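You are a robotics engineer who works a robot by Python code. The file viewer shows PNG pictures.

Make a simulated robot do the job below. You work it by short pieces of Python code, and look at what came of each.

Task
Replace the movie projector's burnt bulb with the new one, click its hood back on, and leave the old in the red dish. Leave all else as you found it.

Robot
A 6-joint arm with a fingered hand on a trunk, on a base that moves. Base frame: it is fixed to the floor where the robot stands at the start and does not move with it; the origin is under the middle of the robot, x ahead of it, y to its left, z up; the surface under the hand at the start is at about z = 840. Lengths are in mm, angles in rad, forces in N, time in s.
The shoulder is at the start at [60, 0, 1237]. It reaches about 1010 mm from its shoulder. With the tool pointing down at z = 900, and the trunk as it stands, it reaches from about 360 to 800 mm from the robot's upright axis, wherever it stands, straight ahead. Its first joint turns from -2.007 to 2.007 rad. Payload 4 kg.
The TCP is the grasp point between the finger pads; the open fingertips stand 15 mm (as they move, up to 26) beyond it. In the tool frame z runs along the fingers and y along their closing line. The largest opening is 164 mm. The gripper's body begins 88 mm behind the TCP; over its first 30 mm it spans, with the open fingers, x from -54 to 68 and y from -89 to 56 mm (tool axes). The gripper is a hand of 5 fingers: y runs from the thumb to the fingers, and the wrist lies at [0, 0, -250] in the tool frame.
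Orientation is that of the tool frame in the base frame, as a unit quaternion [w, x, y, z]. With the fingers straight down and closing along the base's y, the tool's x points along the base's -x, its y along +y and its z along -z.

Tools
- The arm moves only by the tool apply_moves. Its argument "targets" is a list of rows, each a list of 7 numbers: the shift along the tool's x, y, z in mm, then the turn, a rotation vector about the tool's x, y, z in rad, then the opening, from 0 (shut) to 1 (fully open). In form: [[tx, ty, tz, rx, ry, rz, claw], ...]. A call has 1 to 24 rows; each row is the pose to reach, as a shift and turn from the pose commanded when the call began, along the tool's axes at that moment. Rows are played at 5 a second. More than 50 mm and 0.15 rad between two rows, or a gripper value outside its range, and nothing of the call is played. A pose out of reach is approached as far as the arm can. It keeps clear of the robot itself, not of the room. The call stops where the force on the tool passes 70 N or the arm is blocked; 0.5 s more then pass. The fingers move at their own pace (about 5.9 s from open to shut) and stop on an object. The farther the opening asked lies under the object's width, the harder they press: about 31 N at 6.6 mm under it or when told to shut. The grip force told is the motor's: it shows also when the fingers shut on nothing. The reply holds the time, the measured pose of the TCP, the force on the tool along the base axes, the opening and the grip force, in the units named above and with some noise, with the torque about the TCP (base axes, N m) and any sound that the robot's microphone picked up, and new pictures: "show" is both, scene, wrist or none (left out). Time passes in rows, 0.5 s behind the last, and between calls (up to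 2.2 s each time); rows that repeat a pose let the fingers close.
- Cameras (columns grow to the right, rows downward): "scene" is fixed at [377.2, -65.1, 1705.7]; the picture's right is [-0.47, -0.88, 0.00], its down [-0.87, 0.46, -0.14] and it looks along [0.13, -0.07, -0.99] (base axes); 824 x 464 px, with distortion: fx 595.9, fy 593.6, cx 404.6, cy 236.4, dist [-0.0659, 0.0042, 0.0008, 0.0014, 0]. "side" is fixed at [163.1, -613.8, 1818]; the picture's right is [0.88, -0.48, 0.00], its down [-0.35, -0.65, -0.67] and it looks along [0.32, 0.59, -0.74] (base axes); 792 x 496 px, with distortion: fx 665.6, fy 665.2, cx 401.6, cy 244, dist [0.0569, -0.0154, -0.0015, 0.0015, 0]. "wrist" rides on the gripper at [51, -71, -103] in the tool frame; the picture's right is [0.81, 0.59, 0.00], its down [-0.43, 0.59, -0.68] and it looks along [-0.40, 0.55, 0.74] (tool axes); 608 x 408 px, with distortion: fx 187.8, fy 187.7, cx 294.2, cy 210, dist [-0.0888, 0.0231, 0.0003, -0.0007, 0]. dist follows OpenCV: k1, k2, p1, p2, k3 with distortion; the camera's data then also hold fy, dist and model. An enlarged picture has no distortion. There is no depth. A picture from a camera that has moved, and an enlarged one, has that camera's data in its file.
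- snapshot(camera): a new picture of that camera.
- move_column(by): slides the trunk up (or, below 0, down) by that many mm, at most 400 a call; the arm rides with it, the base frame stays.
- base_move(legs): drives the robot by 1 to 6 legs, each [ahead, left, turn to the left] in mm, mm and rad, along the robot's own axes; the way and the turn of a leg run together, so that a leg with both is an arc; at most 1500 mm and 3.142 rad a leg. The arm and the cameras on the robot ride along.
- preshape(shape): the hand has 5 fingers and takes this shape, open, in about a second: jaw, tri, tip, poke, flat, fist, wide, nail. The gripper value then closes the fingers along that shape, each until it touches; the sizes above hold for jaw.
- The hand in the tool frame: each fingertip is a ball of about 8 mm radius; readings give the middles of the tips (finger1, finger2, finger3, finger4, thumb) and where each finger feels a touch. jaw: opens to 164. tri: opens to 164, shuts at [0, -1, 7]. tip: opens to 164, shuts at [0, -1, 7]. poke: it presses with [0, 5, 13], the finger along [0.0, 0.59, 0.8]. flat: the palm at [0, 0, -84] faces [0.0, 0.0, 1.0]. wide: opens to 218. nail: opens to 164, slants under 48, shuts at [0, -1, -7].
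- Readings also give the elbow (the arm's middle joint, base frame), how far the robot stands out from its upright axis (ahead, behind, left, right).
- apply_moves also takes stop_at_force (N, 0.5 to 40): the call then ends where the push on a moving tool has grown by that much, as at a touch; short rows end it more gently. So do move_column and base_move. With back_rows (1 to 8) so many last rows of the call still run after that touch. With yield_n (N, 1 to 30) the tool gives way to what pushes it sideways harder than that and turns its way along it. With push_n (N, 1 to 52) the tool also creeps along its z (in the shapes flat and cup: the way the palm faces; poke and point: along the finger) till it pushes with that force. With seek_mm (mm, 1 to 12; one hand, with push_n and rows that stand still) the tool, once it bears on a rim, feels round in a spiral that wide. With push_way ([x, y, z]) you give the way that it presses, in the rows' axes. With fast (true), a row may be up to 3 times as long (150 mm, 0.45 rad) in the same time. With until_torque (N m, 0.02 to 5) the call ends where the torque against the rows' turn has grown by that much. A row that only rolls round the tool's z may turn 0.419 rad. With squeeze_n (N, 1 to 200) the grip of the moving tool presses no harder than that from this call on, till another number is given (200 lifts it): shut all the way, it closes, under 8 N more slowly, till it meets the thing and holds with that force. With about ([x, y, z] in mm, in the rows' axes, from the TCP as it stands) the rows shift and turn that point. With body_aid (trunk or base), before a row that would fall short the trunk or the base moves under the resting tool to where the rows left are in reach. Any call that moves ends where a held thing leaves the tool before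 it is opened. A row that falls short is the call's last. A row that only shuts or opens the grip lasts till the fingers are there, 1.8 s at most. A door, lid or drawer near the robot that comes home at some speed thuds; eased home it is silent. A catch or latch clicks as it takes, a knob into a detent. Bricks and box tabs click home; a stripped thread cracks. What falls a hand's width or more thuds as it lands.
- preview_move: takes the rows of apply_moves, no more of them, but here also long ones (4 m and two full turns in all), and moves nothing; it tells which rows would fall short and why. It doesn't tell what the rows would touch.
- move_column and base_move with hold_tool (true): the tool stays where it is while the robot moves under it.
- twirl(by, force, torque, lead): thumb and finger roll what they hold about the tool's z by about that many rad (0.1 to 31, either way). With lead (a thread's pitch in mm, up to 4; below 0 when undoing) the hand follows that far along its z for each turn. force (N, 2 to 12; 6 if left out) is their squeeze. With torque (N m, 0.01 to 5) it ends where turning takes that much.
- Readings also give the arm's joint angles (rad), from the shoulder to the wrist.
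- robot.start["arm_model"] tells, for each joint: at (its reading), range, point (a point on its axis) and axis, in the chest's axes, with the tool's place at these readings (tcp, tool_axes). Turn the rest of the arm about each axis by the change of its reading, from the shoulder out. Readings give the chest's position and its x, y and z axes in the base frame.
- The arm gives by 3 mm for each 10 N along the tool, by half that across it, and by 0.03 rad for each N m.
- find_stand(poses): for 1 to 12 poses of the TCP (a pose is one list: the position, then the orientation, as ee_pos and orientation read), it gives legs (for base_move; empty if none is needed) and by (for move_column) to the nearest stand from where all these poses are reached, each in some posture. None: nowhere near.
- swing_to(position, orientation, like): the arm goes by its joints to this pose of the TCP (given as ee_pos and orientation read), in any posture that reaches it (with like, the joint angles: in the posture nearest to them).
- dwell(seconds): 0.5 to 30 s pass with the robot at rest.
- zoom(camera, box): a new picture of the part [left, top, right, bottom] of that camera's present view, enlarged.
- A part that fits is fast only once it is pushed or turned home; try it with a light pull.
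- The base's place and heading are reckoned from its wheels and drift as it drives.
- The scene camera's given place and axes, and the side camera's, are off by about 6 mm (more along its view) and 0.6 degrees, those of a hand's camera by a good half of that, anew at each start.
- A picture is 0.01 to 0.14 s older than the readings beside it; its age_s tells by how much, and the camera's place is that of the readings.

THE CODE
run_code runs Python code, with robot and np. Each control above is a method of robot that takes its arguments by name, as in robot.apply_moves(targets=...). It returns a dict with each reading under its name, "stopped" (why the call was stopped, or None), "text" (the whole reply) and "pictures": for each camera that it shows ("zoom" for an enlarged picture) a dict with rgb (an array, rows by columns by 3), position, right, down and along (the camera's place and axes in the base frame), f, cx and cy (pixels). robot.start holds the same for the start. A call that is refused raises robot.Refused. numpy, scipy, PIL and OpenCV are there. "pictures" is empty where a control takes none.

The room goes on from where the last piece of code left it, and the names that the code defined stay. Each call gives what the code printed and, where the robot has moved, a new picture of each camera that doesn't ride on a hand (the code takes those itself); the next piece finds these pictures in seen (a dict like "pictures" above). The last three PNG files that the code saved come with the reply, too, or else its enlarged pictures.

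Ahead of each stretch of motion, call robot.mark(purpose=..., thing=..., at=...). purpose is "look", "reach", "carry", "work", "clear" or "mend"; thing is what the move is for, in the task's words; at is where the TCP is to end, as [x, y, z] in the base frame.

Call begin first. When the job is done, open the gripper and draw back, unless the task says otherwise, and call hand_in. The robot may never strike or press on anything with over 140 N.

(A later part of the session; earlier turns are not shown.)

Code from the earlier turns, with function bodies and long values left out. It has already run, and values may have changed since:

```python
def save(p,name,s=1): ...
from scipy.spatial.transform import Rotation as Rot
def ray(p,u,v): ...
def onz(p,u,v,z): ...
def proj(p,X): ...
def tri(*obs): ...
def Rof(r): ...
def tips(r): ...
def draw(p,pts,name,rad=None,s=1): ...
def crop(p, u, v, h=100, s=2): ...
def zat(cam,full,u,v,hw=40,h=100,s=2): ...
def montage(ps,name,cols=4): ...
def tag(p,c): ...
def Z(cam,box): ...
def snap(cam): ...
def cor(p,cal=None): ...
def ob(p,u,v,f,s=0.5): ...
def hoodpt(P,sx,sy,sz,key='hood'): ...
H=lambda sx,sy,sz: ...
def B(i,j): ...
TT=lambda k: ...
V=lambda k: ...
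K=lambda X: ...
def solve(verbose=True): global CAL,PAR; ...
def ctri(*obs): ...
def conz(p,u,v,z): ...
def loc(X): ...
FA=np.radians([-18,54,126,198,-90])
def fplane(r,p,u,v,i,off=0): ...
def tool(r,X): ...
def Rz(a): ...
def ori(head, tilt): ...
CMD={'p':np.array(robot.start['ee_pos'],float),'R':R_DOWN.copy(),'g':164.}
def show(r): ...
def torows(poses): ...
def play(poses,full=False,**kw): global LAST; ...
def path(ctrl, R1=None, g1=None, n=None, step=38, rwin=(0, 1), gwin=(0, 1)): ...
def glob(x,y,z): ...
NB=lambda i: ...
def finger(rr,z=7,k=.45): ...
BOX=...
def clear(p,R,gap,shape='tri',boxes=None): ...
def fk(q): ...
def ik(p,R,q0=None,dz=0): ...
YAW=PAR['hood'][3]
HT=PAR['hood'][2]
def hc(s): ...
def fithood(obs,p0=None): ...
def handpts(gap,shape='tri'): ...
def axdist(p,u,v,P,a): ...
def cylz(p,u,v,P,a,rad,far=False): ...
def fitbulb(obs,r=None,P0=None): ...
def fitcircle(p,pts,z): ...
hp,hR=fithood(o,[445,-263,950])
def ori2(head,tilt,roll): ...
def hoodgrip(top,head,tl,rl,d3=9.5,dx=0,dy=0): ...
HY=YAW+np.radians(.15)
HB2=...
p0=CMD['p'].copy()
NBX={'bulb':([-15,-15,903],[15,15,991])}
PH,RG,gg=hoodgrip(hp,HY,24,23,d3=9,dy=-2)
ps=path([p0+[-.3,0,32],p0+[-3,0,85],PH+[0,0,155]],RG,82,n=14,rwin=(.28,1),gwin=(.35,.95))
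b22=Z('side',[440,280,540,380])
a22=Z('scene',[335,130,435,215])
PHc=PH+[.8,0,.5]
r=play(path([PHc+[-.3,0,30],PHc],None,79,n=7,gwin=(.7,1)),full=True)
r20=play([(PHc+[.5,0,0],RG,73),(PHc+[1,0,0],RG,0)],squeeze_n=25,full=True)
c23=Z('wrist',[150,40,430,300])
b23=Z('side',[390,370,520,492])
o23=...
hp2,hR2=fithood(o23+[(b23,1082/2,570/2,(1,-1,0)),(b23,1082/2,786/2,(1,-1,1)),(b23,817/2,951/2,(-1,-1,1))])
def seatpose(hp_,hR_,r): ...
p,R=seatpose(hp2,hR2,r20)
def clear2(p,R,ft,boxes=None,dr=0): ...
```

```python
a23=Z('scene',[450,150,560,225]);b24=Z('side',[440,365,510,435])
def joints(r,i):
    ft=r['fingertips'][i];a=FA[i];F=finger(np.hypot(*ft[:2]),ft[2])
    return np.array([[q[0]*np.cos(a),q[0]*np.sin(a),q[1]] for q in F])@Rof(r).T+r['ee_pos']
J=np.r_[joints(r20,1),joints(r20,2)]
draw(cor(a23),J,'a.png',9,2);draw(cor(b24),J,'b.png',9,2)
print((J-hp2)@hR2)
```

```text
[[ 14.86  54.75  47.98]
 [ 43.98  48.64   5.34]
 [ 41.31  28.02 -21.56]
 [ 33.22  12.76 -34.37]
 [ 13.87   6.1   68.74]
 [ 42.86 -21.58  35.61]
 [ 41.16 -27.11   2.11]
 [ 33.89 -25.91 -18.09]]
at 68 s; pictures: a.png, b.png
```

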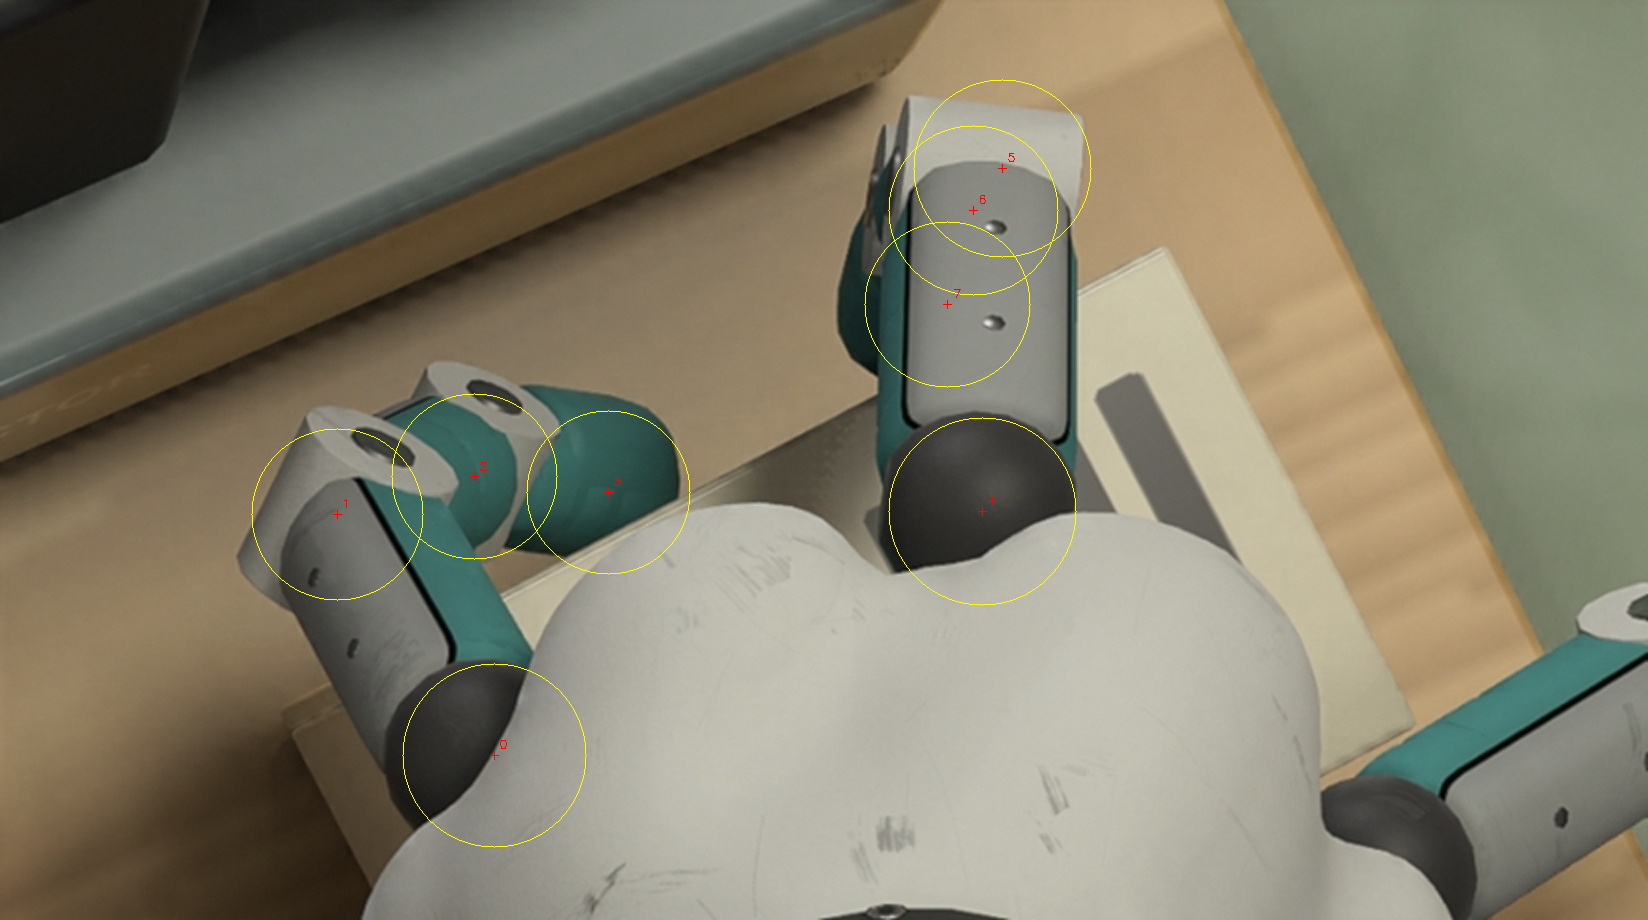

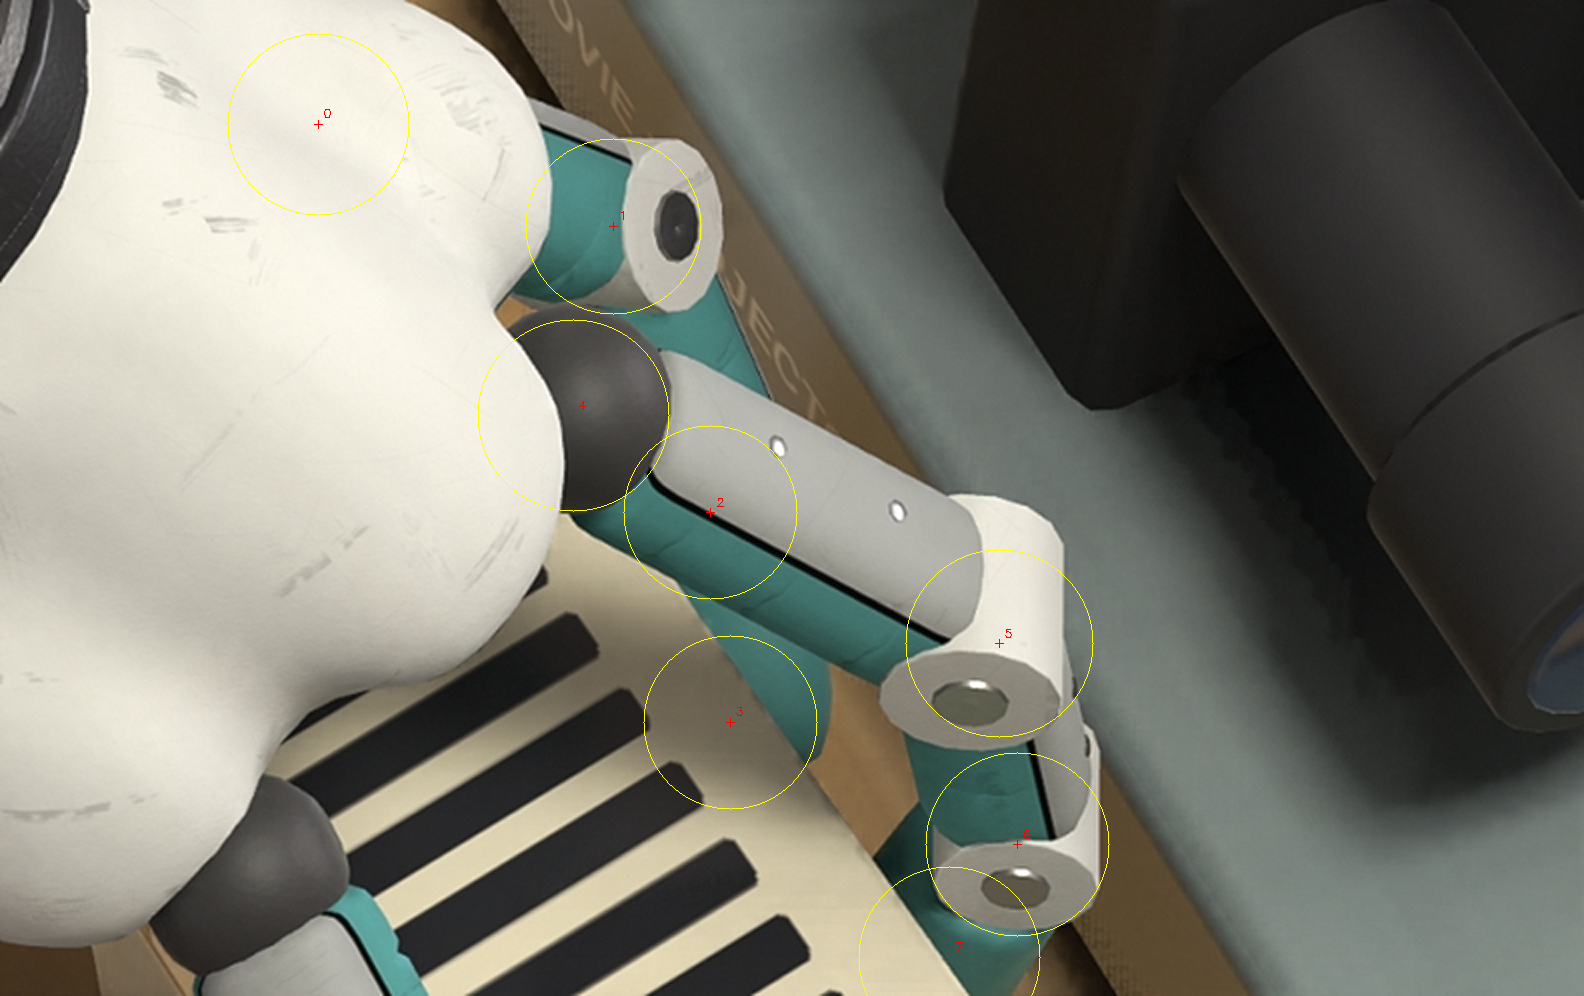

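```python
D=Rot.from_matrix(Rz(YAW)@hR2.T).as_rotvec()
RG2=Rot.from_rotvec(D*.6).as_matrix()@RG
PT=glob(1,-6.5,1082);p0=CMD['p'].copy()
ps=path([p0+[0,0,70],p0+[0,0,172],PT+[-15,-15,18],PT],RG2,0,n=16,rwin=(.2,1))
for p,R,g in ps[5:]: print(p.round(0),clear2(p,R,r20['fingertips'],{**BOX,**NBX}))
robot.mark(purpose='carry',thing='hood',at=[float(x) for x in glob(3,-7,973)])
r21=play(ps,squeeze_n=12,full=True)
c25=Z('wrist',[150,40,430,300]);save(c25,'c.png',2)
b25=Z('side',[420,220,550,345]);save(b25,'b.png',2)
a25=Z('scene',[310,90,450,200]);save(a25,'a.png',2)
```

```text
[ 447. -270. 1036.] {}
[ 449. -269. 1063.] {}
[ 459. -257. 1085.] {}
[ 475. -238. 1096.] {}
[ 493. -218. 1099.] {}
[ 511. -198. 1099.] {}
[ 529. -177. 1098.] {}
[ 545. -160. 1094.] {}
[ 556. -148. 1089.] {}
[ 562. -141. 1084.] {}
[ 564. -139. 1082.] {}
t 71.5 pos [565.0, -138.0, 1080.7] cmd [ 563.99 -139.16 1082.  ] dR [ 0.04 -0.15  0.01] F [1.0, 0.2, -0.9] M [-0.03, -0.03, 0.0] gap 64.4 grip 12.2 stopped None
time: 71.5
ee_pos: [565.0, -138.0, 1080.7]
orientation: [0.258, 0.68, 0.686, -0.028]
ft_force: [1.0, 0.2, -0.9]
moment: [-0.03, -0.03, 0.0]
finger_gap: 64.4
finger_force: 12.2
shape: tri
fingertips: [[88.8, -29.5, 4.3], [23.1, 28.8, 6.0], [-23.7, 29.3, 6.1], [-89.3, -28.9, 5.4], [-0.5, -42.1, 6.3]]
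touch: [-, [22.6, 23.9, 4.9], [-22.9, 23.7, 4.5], -, [0.7, -36.2, 7.8]]
joint angles: [0.101, -0.014, 0.0, 1.934, -0.473, 0.892, 0.127]
elbow: [95.3, -1.5, 1400.4]
joints allow a turn about the tool's z of: [2.793, -3.142]
trunk travel left (down, up): [-575.0, 415.0]
robot x, y, heading: [-1.1, 1.6, -0.001]
stands out: [619.0, 308.0, 308.0, 308.0]
chest position: [1.0, 0.8, 1046.2]
chest axes: [[1.0, 0.0, -0.0009], [0.0, 1.0, -0.0007], [0.0009, 0.0007, 1.0]]
at 71 s; pictures: scene, side, c.png, b.png, a.png
```

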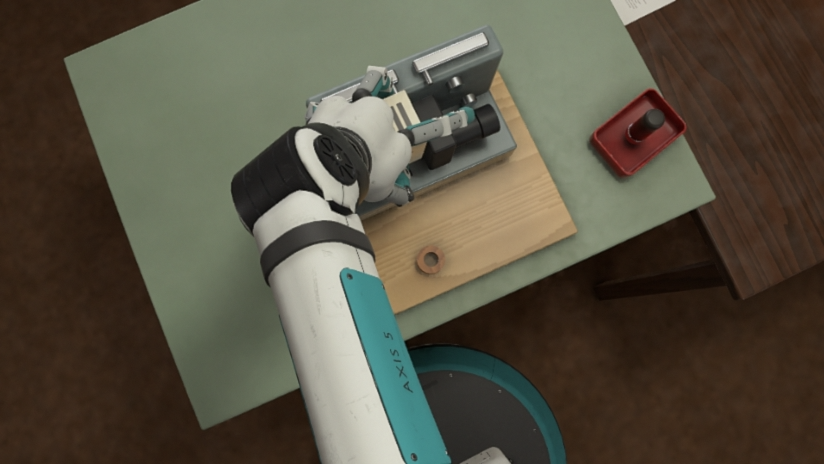

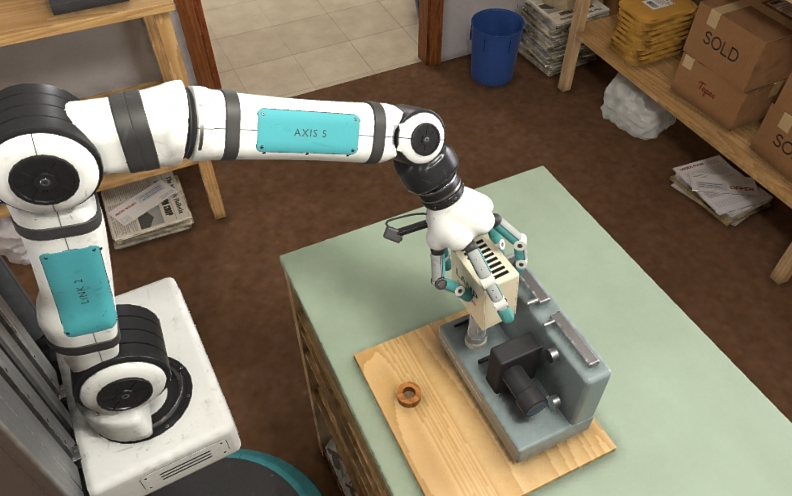

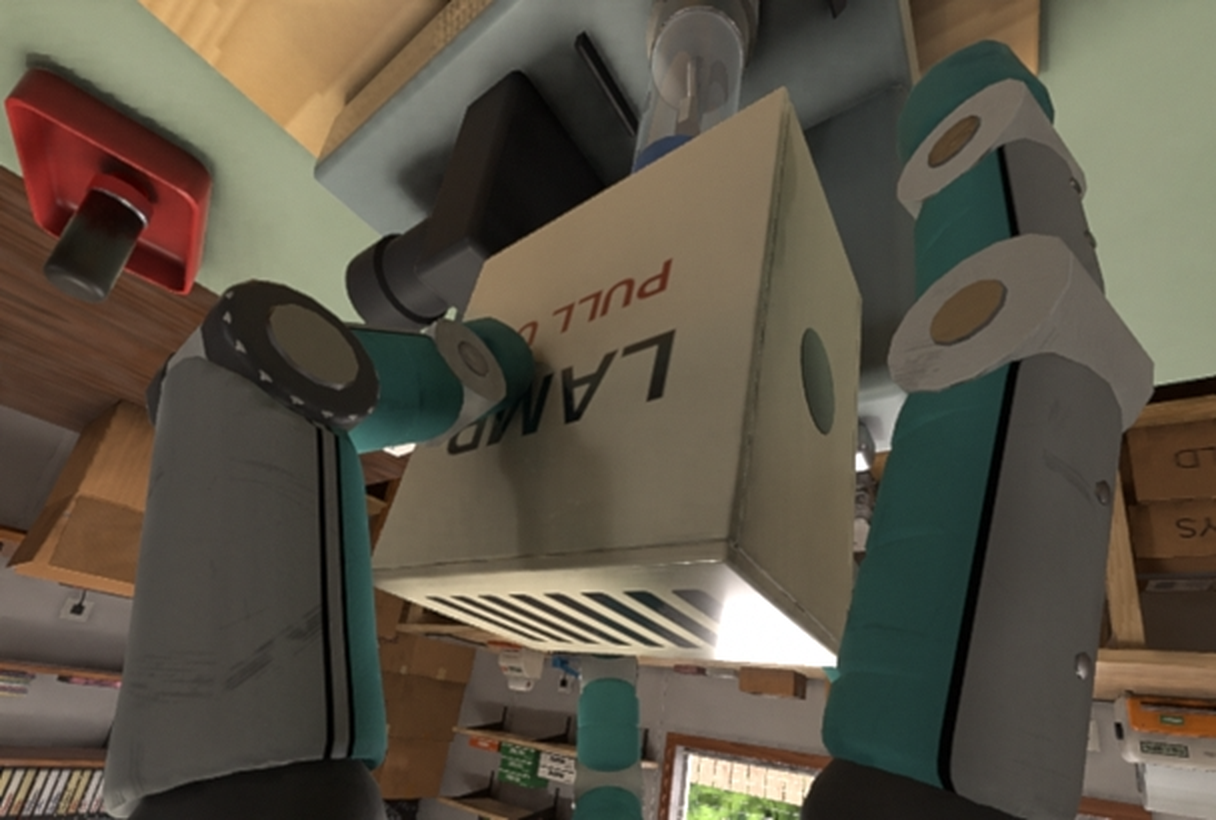

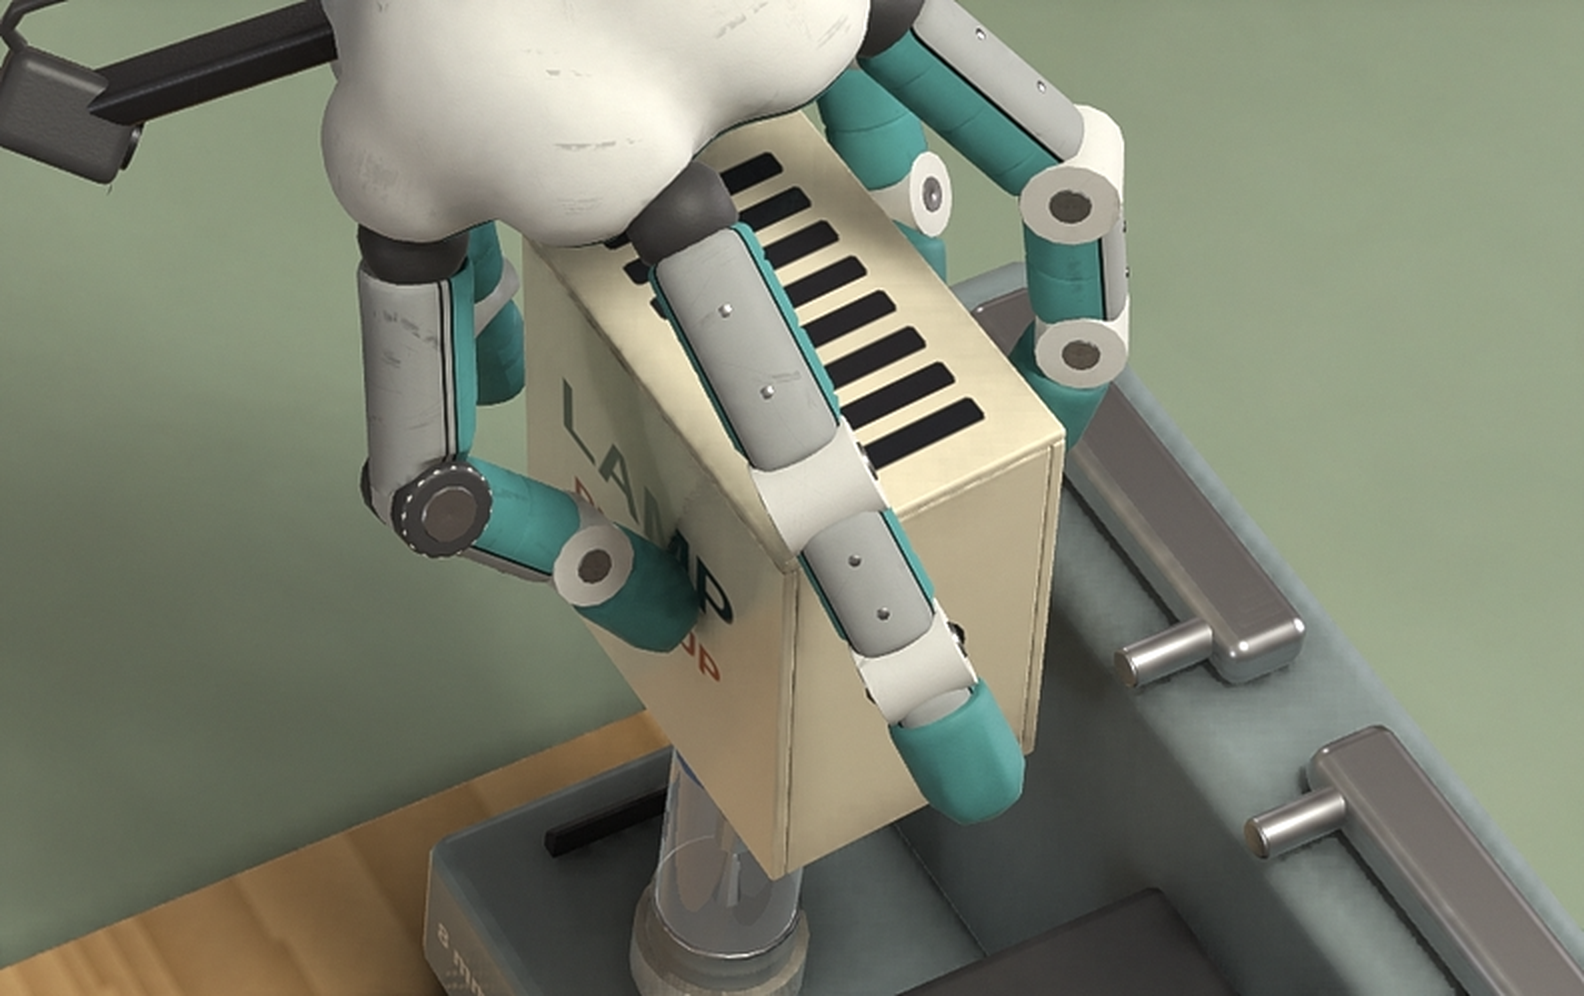

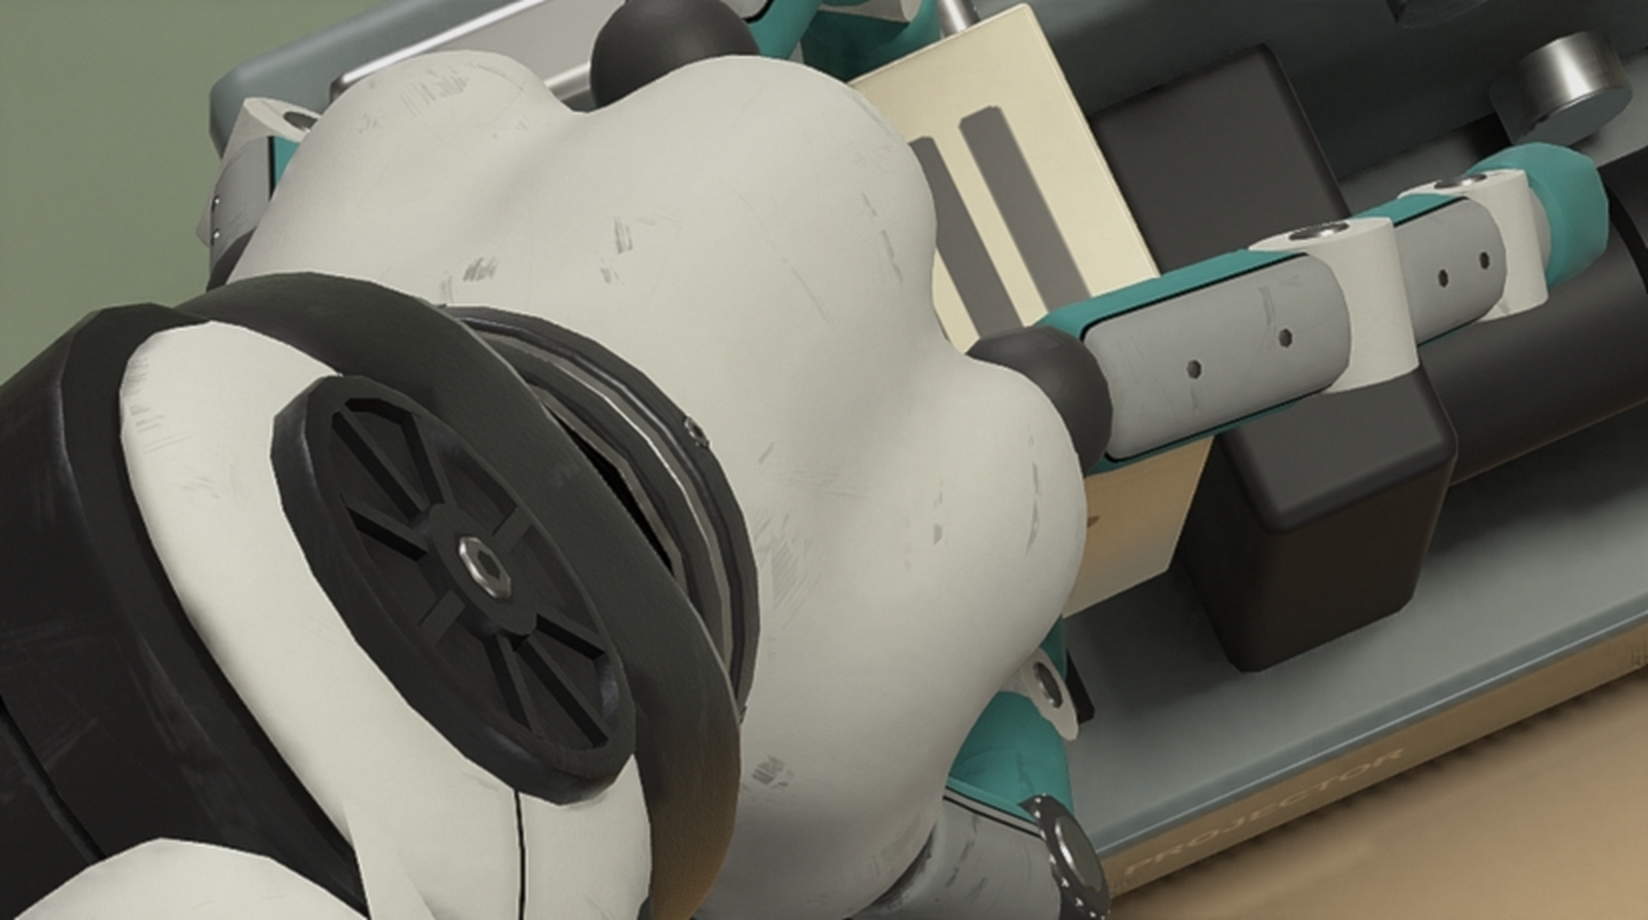

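```python
ow=[(c25,u/2,v/2,s) for u,v,s in [(785,85,(-1,1,1)),(484,260,(-1,-1,1)),(861,297,(1,1,1)),(726,556,(-1,1,0))]]
of=[(b25,1066/2,433/2,(1,-1,0)),(b25,1032/2,751/2,(1,-1,1)),(b25,773/2,882/2,(-1,-1,1)),(b25,786/2,570/2,(-1,-1,0)),(a25,1030/2,2/2,(1,-1,0)),(a25,1169/2,570/2,(-1,-1,1))]
fithood(ow)
hp3,hR3=fithood(ow+of)
p,R=seatpose(hp3,hR3,r21);print(loc(p),Rz(-YAW)@R);print(clear2(p,R,r21['fingertips']))
J=np.r_[joints(r21,1),joints(r21,2)];print((J-hp3)@hR3);print((tips(r21)-hp3)@hR3)
a26=Z('scene',[300,55,420,135]);b26=Z('side',[470,205,545,285])
draw(cor(a26),J,'a.png',9,2);draw(cor(b26),J,'b.png',9,2)
```

```text
top [ 555.75 -134.57 1110.56] [  -7.47   -2.34 1110.56] bottom [   0.78   -1.83 1012.03] rot deg [ 0.24 -4.79  1.4 ] res [0.2 0.1 0.2 0.1]
top [ 556.73 -134.78 1110.08] [  -6.47   -2.5  1110.08] bottom [   1.28   -1.88 1011.51] rot deg [ 0.3  -4.5   1.73] res [0.2 0.7 0.2 0.1 0.1 0.2 0.2 0.3 0.5 0.3]
[  6.    -3.16 972.49] [[ 0.01  0.97  0.25]
 [ 0.92  0.09 -0.39]
 [-0.4   0.24 -0.89]]
{('body', 1): (-6.3, 11), ('body', 2): (-4.4, 15), ('arm', 2): (6.7, 11), ('gate', 3): (1.3, 35)}
[[ 18.71  58.91  47.08]
 [ 46.61  52.63   3.65]
 [ 44.19  32.39 -23.56]
 [ 36.57  17.26 -36.81]
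 [ 18.32  10.37  68.1 ]
 [ 46.28 -17.49  34.25]
 [ 44.21 -23.63   0.87]
 [ 36.87 -22.96 -19.32]]
[[-20.77  73.87 -76.02]
 [ 35.55  18.45 -37.61]
 [ 35.71 -24.49 -18.99]
 [-21.24 -89.93  -6.08]
 [-33.11 -10.04 -45.29]]
at 71 s; pictures: a.png, b.png
```

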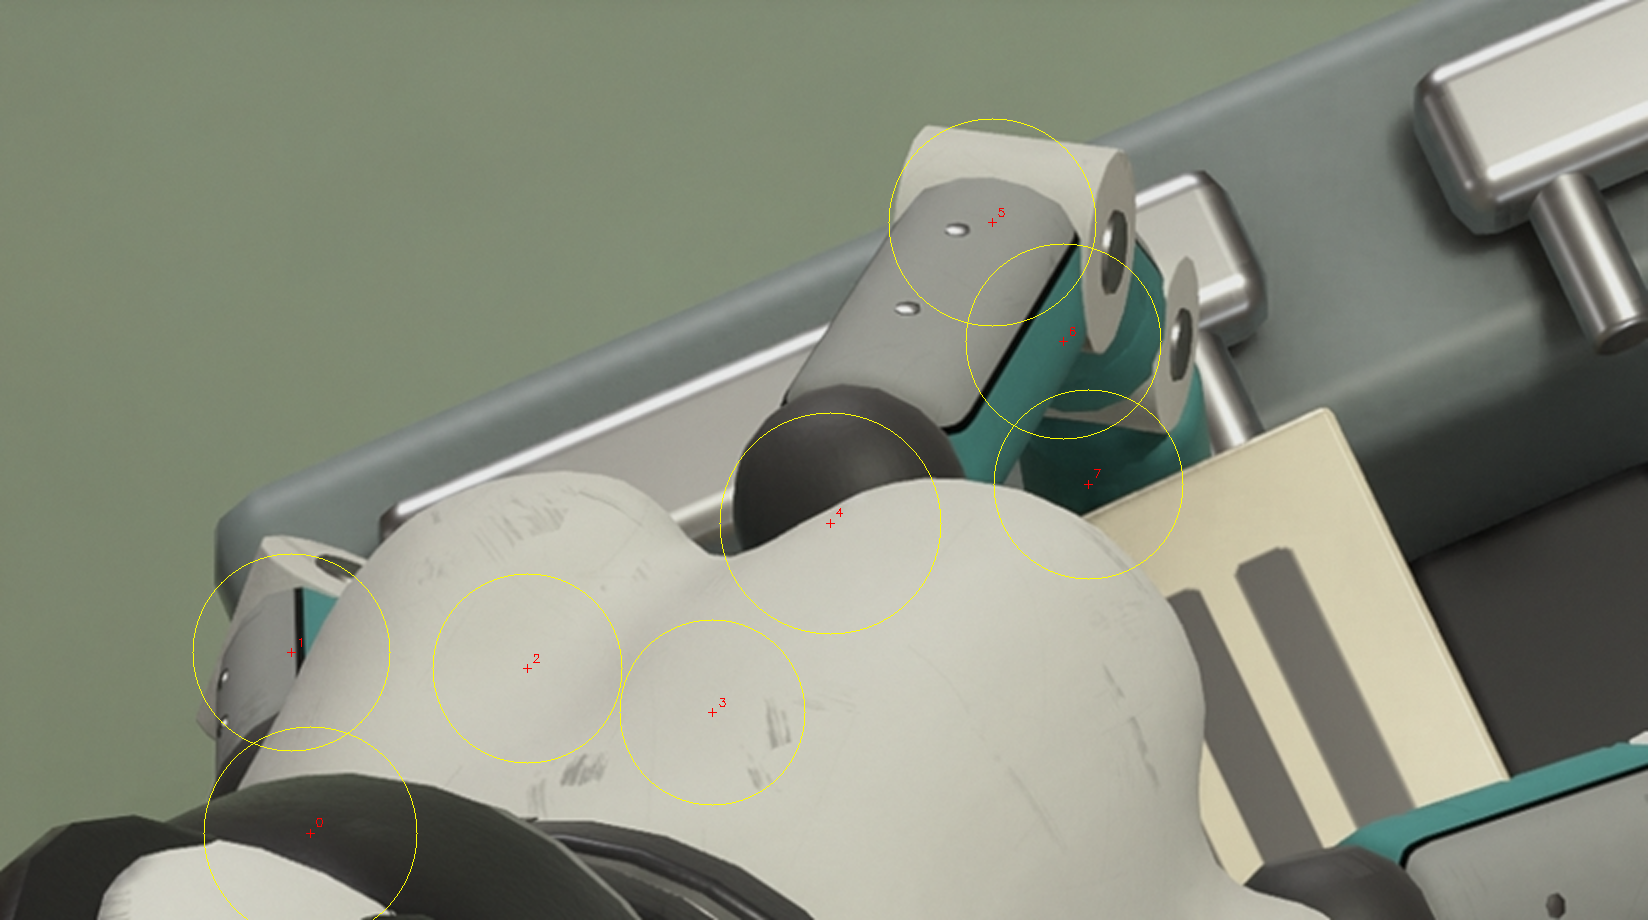

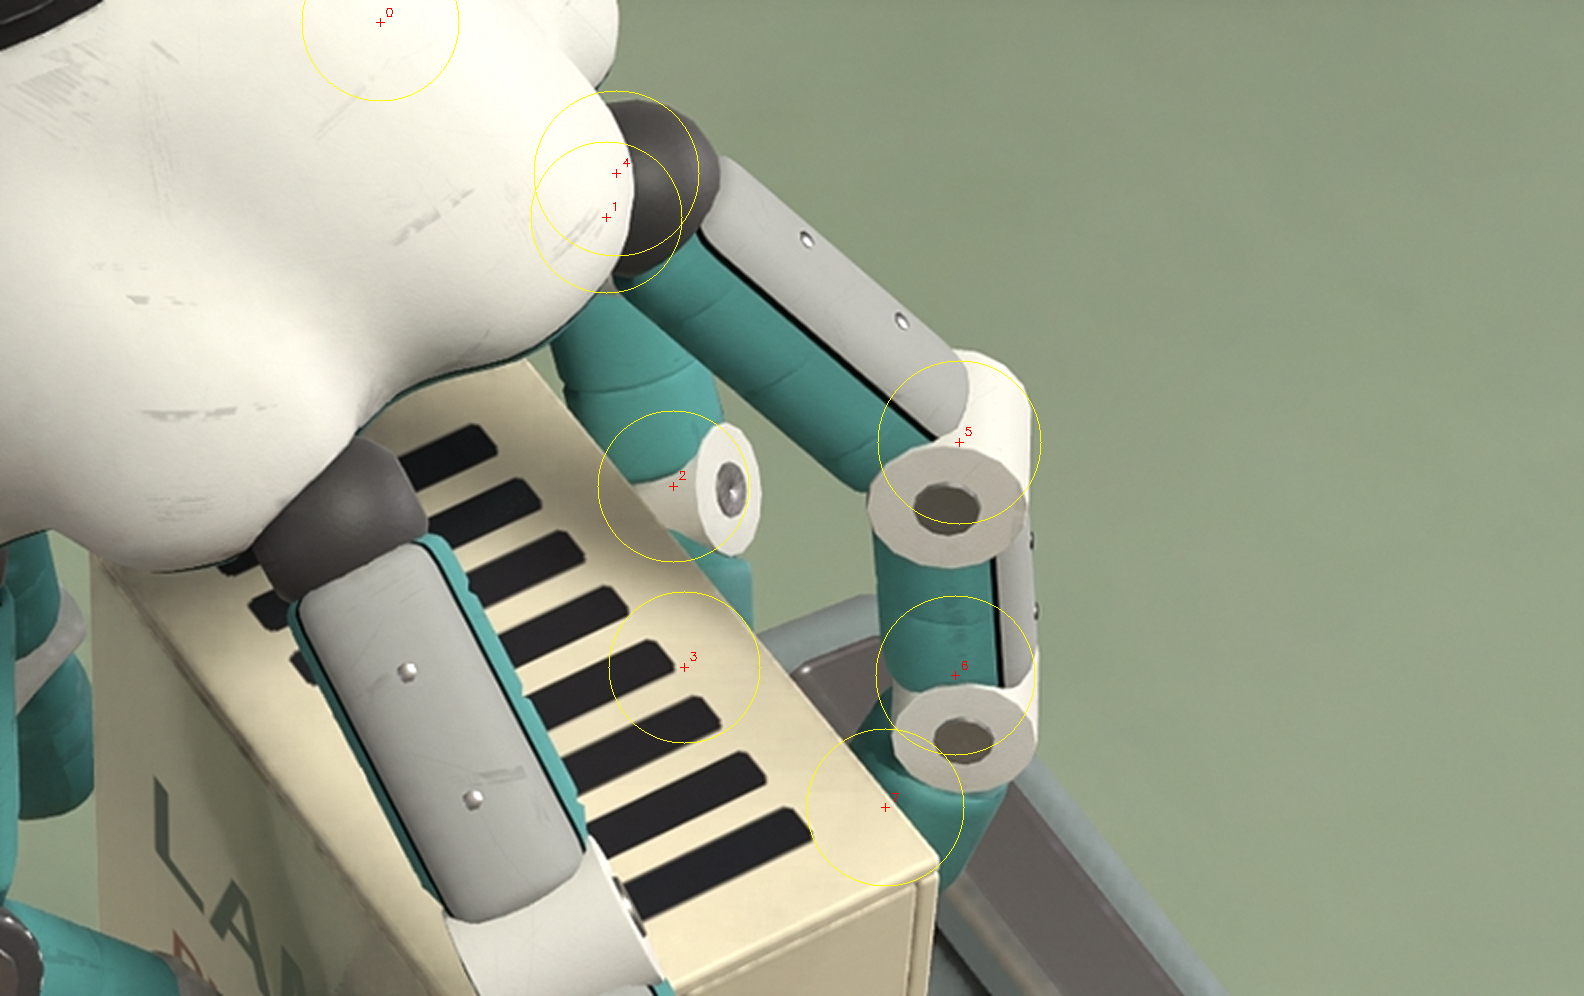

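```python
def aim(hp_,hR_,bottom,lean,yaw=0):
    Rt=Rz(YAW+np.radians(yaw))@Rot.from_rotvec([0,np.radians(lean),0]).as_matrix();D=Rt@hR_.T
    b=hp_+hR_@hc((0,0,1))
    return glob(*bottom)+D@(CMD['p']-b),D@CMD['R']
pa,Ra=aim(hp3,hR3,(-.5,0,917),-3,.3);print(loc(pa),clear2(pa+np.array(r21['ee_pos'])-CMD['p'],Ra,r21['fingertips']),clear2(pa+np.array(r21['ee_pos'])-CMD['p']-[0,0,14],Ra,r21['fingertips']))
r=play(path([pa+[0,0,78],pa+[0,0,50]],Ra,0,n=5,rwin=(0,.6)))
r22=play(path([pa],n=8),stop_at_force=4,full=True)
c27=Z('wrist',[150,40,430,300]);save(c27,'c.png',2)
b27=Z('side',[425,265,545,375]);save(b27,'b.png',2)
a27=Z('scene',[330,95,450,215]);save(a27,'a.png',2)
```

```text
[  0.96  -4.33 987.49] {('body', 1): (-0.2, 11), ('body', 2): (2.6, 20)} {('body', 1): (-0.2, 11), ('body', 2): (2.4, 16), ('gate', 3): (1.0, 35)}
t 72.7 pos [564.0, -137.8, 1035.6] cmd [ 564.06 -136.99 1037.49] dR [-0.31 -0.06 -0.06] F [-0.3, 0.0, -1.5] M [0.0, -0.01, -0.01] gap 64.4 grip 11.7 stopped None
t 75.4 pos [565.1, -138.1, 986.9] cmd [ 564.06 -136.99  987.49] dR [-0.23 -0.14 -0.03] F [0.1, 0.5, -1.0] M [0.01, 0.0, -0.02] gap 65.4 grip 12.1 stopped None
time: 75.4
ee_pos: [565.1, -138.1, 986.9]
orientation: [0.251, 0.687, 0.68, -0.043]
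ft_force: [0.1, 0.5, -1.0]
moment: [0.01, 0.0, -0.02]
finger_gap: 65.4
finger_force: 12.1
shape: tri
fingertips: [[88.8, -29.5, 4.3], [23.6, 29.5, 6.3], [-22.8, 30.1, 5.7], [-89.3, -28.9, 5.4], [0.1, -41.4, 6.2]]
touch: [-, [23.9, 24.1, 4.4], [-22.6, 24.1, 4.6], -, [0.3, -36.9, 6.5]]
joint angles: [0.086, 0.103, 0.0, 2.049, -0.599, 0.735, 0.323]
elbow: [134.3, -4.9, 1395.1]
joints allow a turn about the tool's z of: [2.618, -3.316]
trunk travel left (down, up): [-575.0, 415.0]
robot x, y, heading: [-1.1, 1.6, -0.001]
stands out: [622.0, 308.0, 308.0, 308.0]
chest position: [1.1, 0.8, 1046.2]
chest axes: [[1.0, 0.0, -0.0011], [0.0, 1.0, -0.0006], [0.0011, 0.0006, 1.0]]
at 75 s; pictures: scene, side, c.png, b.png, a.png
```

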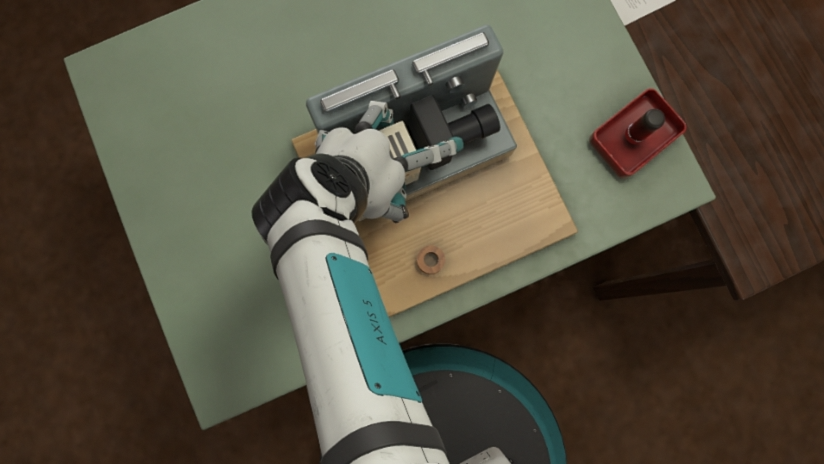

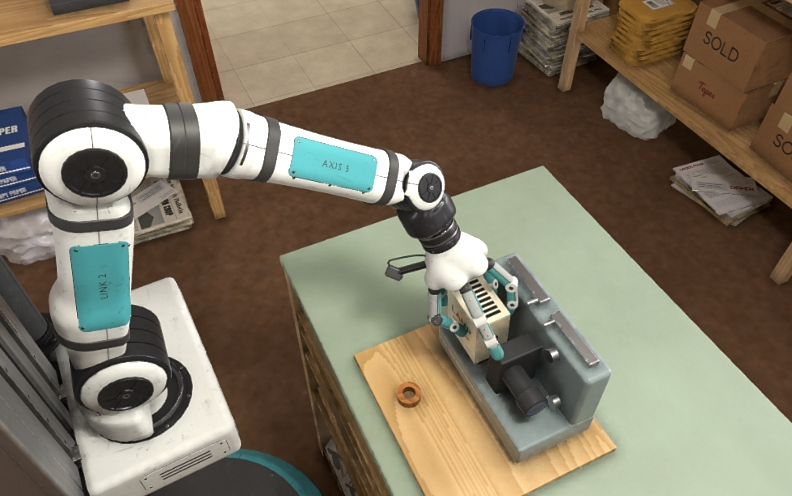

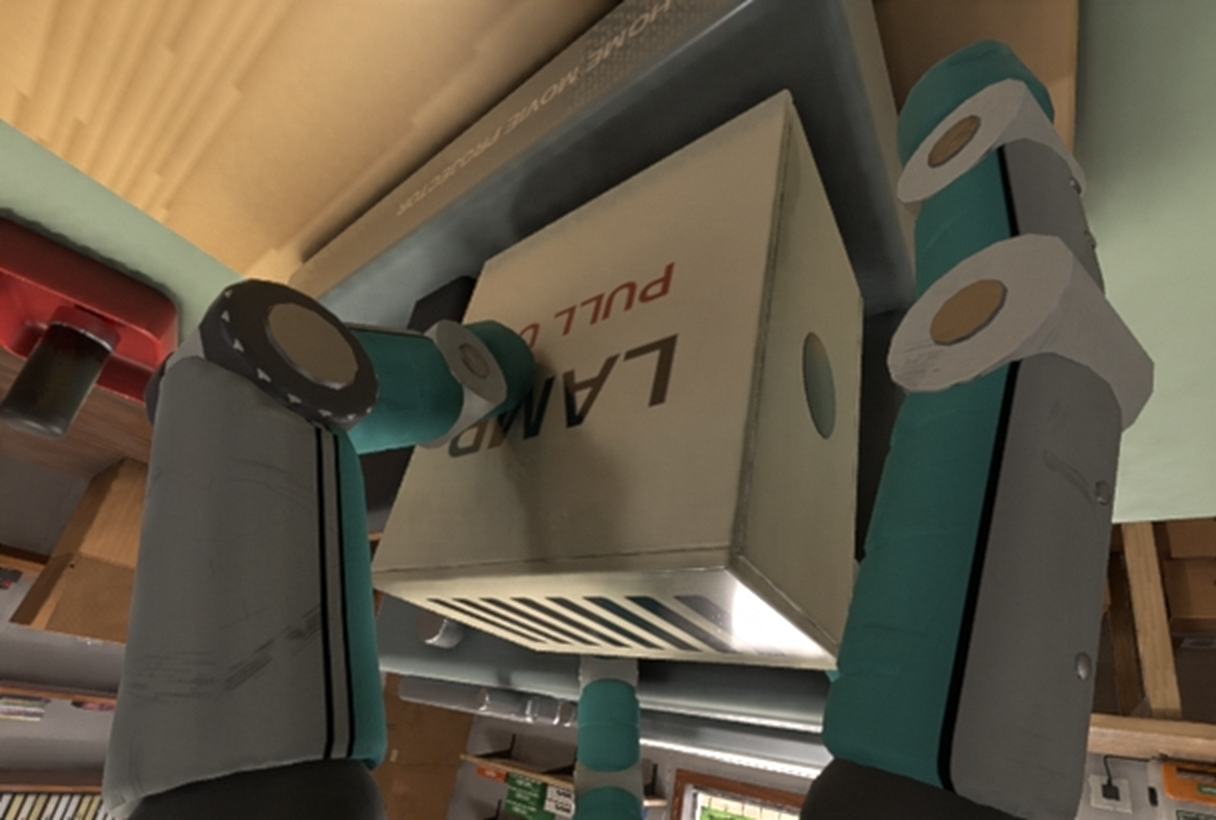

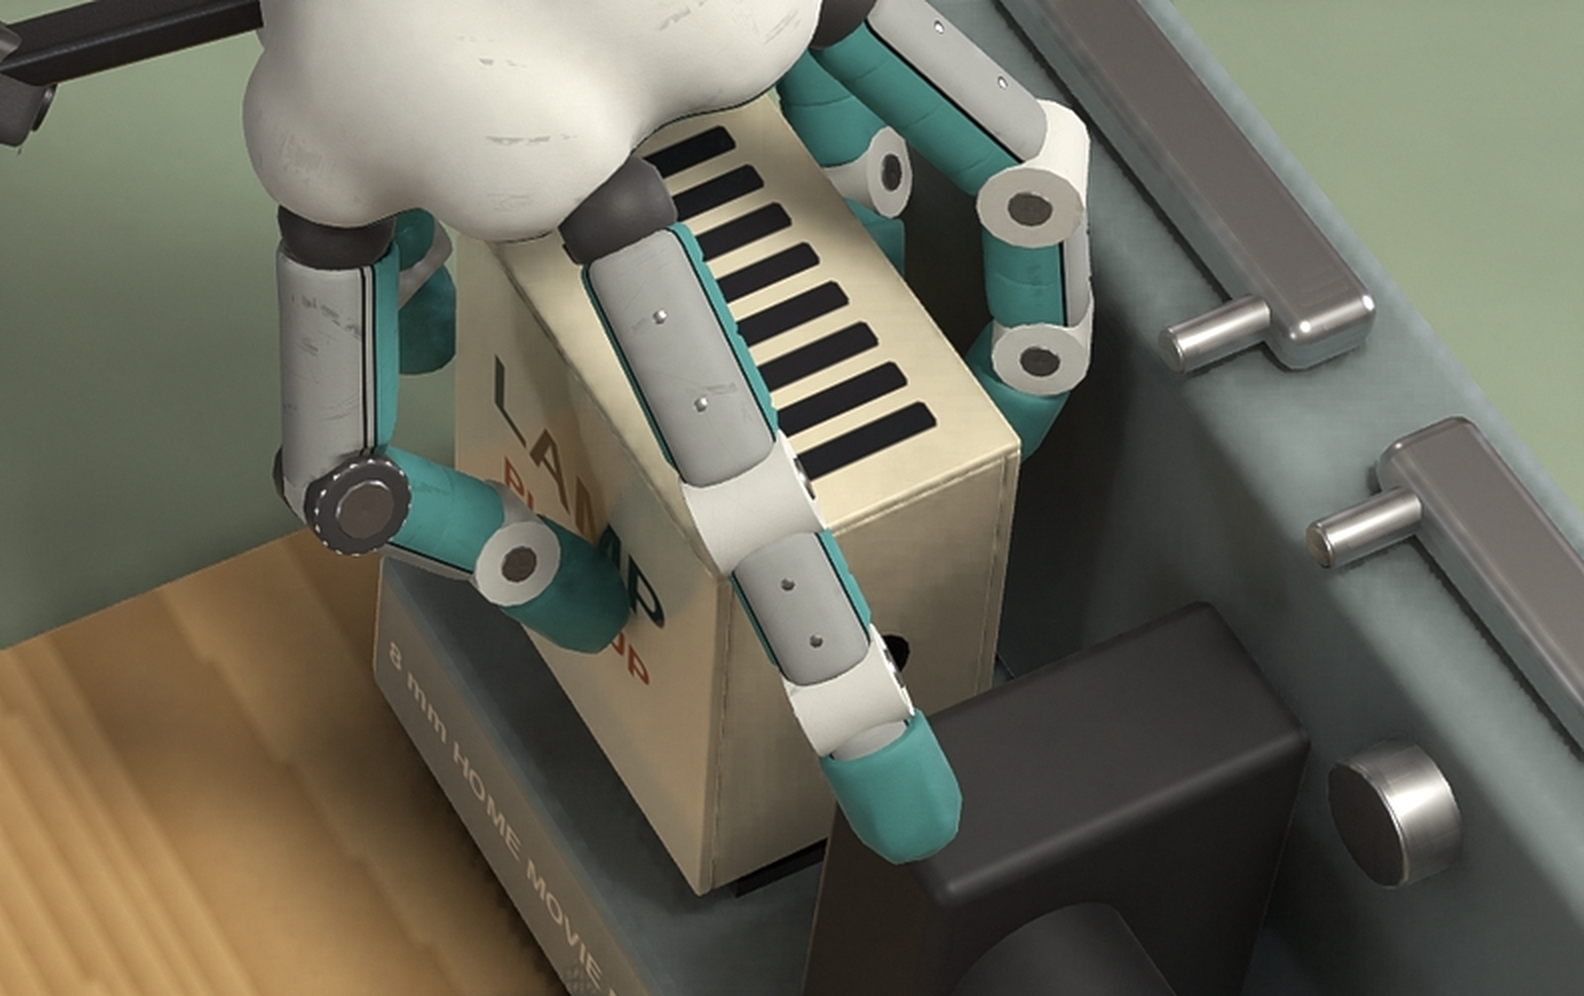

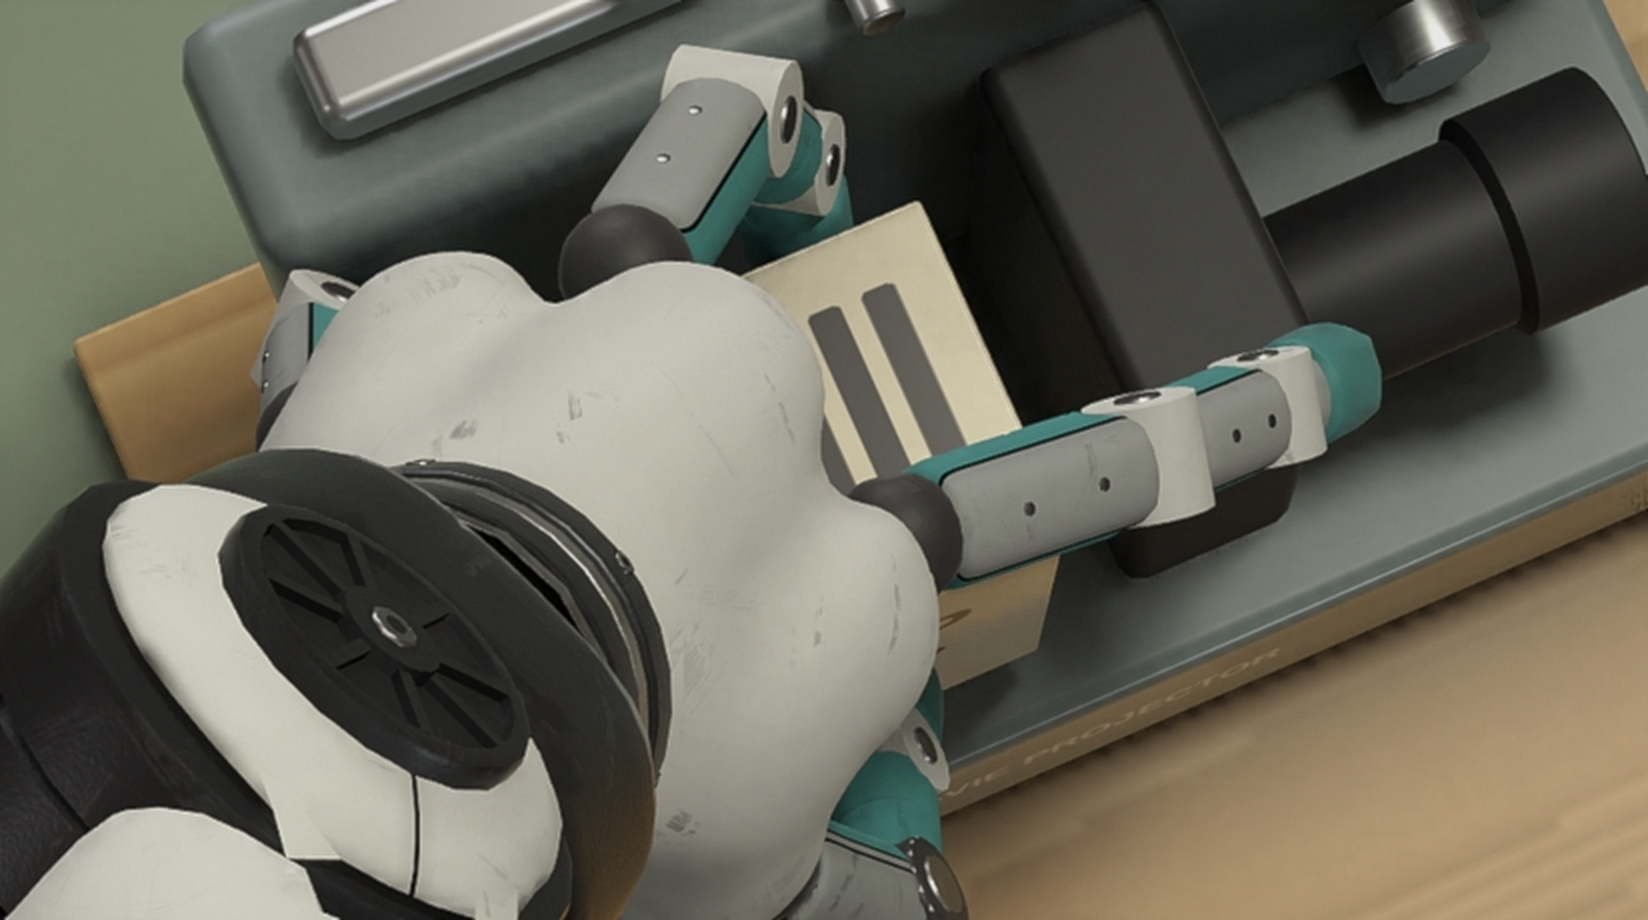

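```python
ow=[(c27,u/2,v/2,s) for u,v,s in [(789,88,(-1,1,1)),(484,261,(-1,-1,1)),(863,298,(1,1,1)),(732,560,(-1,1,0))]]
of=[(b27,1020/2,445/2,(1,-1,0)),(b27,699/2,897/2,(-1,-1,1)),(b27,719/2,579/2,(-1,-1,0)),(a27,920/2,200/2,(1,-1,0)),(a27,1037/2,651/2,(-1,-1,1))]
fithood(ow);fithood(of)
hp4,hR4=fithood(ow+of)
print([loc(t) for t in tips(r22)])
print(clear2(np.array(r22['ee_pos']),Rof(r22),r22['fingertips']))
```

```text
top [ 557.99 -132.44 1016.53] [  -5.34   -0.1  1016.53] bottom [  0.32  -1.16 917.81] rot deg [-0.61 -3.28 -0.18] res [0.5 0.3 0.4 0.2]
top [ 558.19 -131.76 1015.41] [  -5.17    0.59 1015.41] bottom [ -0.51   0.27 916.64] rot deg [-0.19 -2.7  -0.03] res [0.2 0.3 0.1 0.2 0.4]
top [ 557.79 -132.2  1016.63] [  -5.55    0.14 1016.63] bottom [ -0.25  -0.58 917.89] rot deg [-0.4  -3.07 -0.31] res [0.9 0.7 0.1 0.5 0.4 0.2 0.3 0.9 1.1]
[array([-22.61,  71.31, 939.12]), array([ 32.63,  16.74, 980.42]), array([ 31.91, -25.46, 999.7 ]), array([ -26.  ,  -92.17, 1009.71]), array([-35.51, -11.86, 969.6 ])]
{('body', 1): (-0.4, 11), ('body', 2): (2.4, 21)}
at 75 s; pictures: none, as the robot has not moved
```

```python
pa=CMD['p'].copy()
robot.mark(purpose='work',thing='hood',at=[float(x) for x in pa-[0,0,15]])
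r23=play([(pa-[0,0,dz],Ra,0) for dz in (3,6,9,11,13,15,17,19,20.5,22)],stop_at_force=10,full=True)
c28=Z('wrist',[150,40,430,300]);save(c28,'c.png',2)
b28=Z('side',[425,265,545,375]);save(b28,'b.png',2)
a28=Z('scene',[330,95,450,215]);save(a28,'a.png',2)
```

```text
t 77.8 pos [565.0, -137.0, 972.0] cmd [ 565. -137.  972.] dR [-0.4   0.08  0.15] F [0.2, -0.8, 2.6] M [0.01, 0.19, 0.01] gap 66.7 grip 12.2 stopped stopped in row 9: the force on the tool changed by as much as was asked; the commanded pose now lies on the row's line, as far along as the tool got
time: 77.8
ee_pos: [565.0, -137.0, 972.0]
orientation: [0.251, 0.686, 0.682, -0.045]
ft_force: [0.2, -0.8, 2.6]
moment: [0.01, 0.19, 0.01]
finger_gap: 66.7
finger_force: 12.2
shape: tri
fingertips: [[88.8, -29.5, 4.3], [23.8, 30.6, 5.5], [-24.0, 30.8, 5.5], [-89.3, -28.9, 5.4], [-0.5, -40.5, 4.4]]
touch: [-, [23.8, 25.0, 5.4], [-25.0, 25.2, 5.6], -, [-0.3, -35.3, 7.8]]
joint angles: [0.086, 0.124, 0.0, 2.061, -0.618, 0.712, 0.347]
elbow: [141.2, -6.1, 1394.1]
joints allow a turn about the tool's z of: [2.618, -3.316]
trunk travel left (down, up): [-575.0, 415.0]
robot x, y, heading: [-1.1, 1.6, -0.001]
stands out: [622.0, 308.0, 308.0, 308.0]
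chest position: [0.8, 0.8, 1046.2]
chest axes: [[1.0, 0.0, -0.0008], [0.0, 1.0, -0.0006], [0.0008, 0.0006, 1.0]]
stopped in row 9: the force on the tool changed by as much as was asked; the commanded pose now lies on the row's line, as far along as the tool got
at 78 s; pictures: scene, side, c.png, b.png, a.png
```

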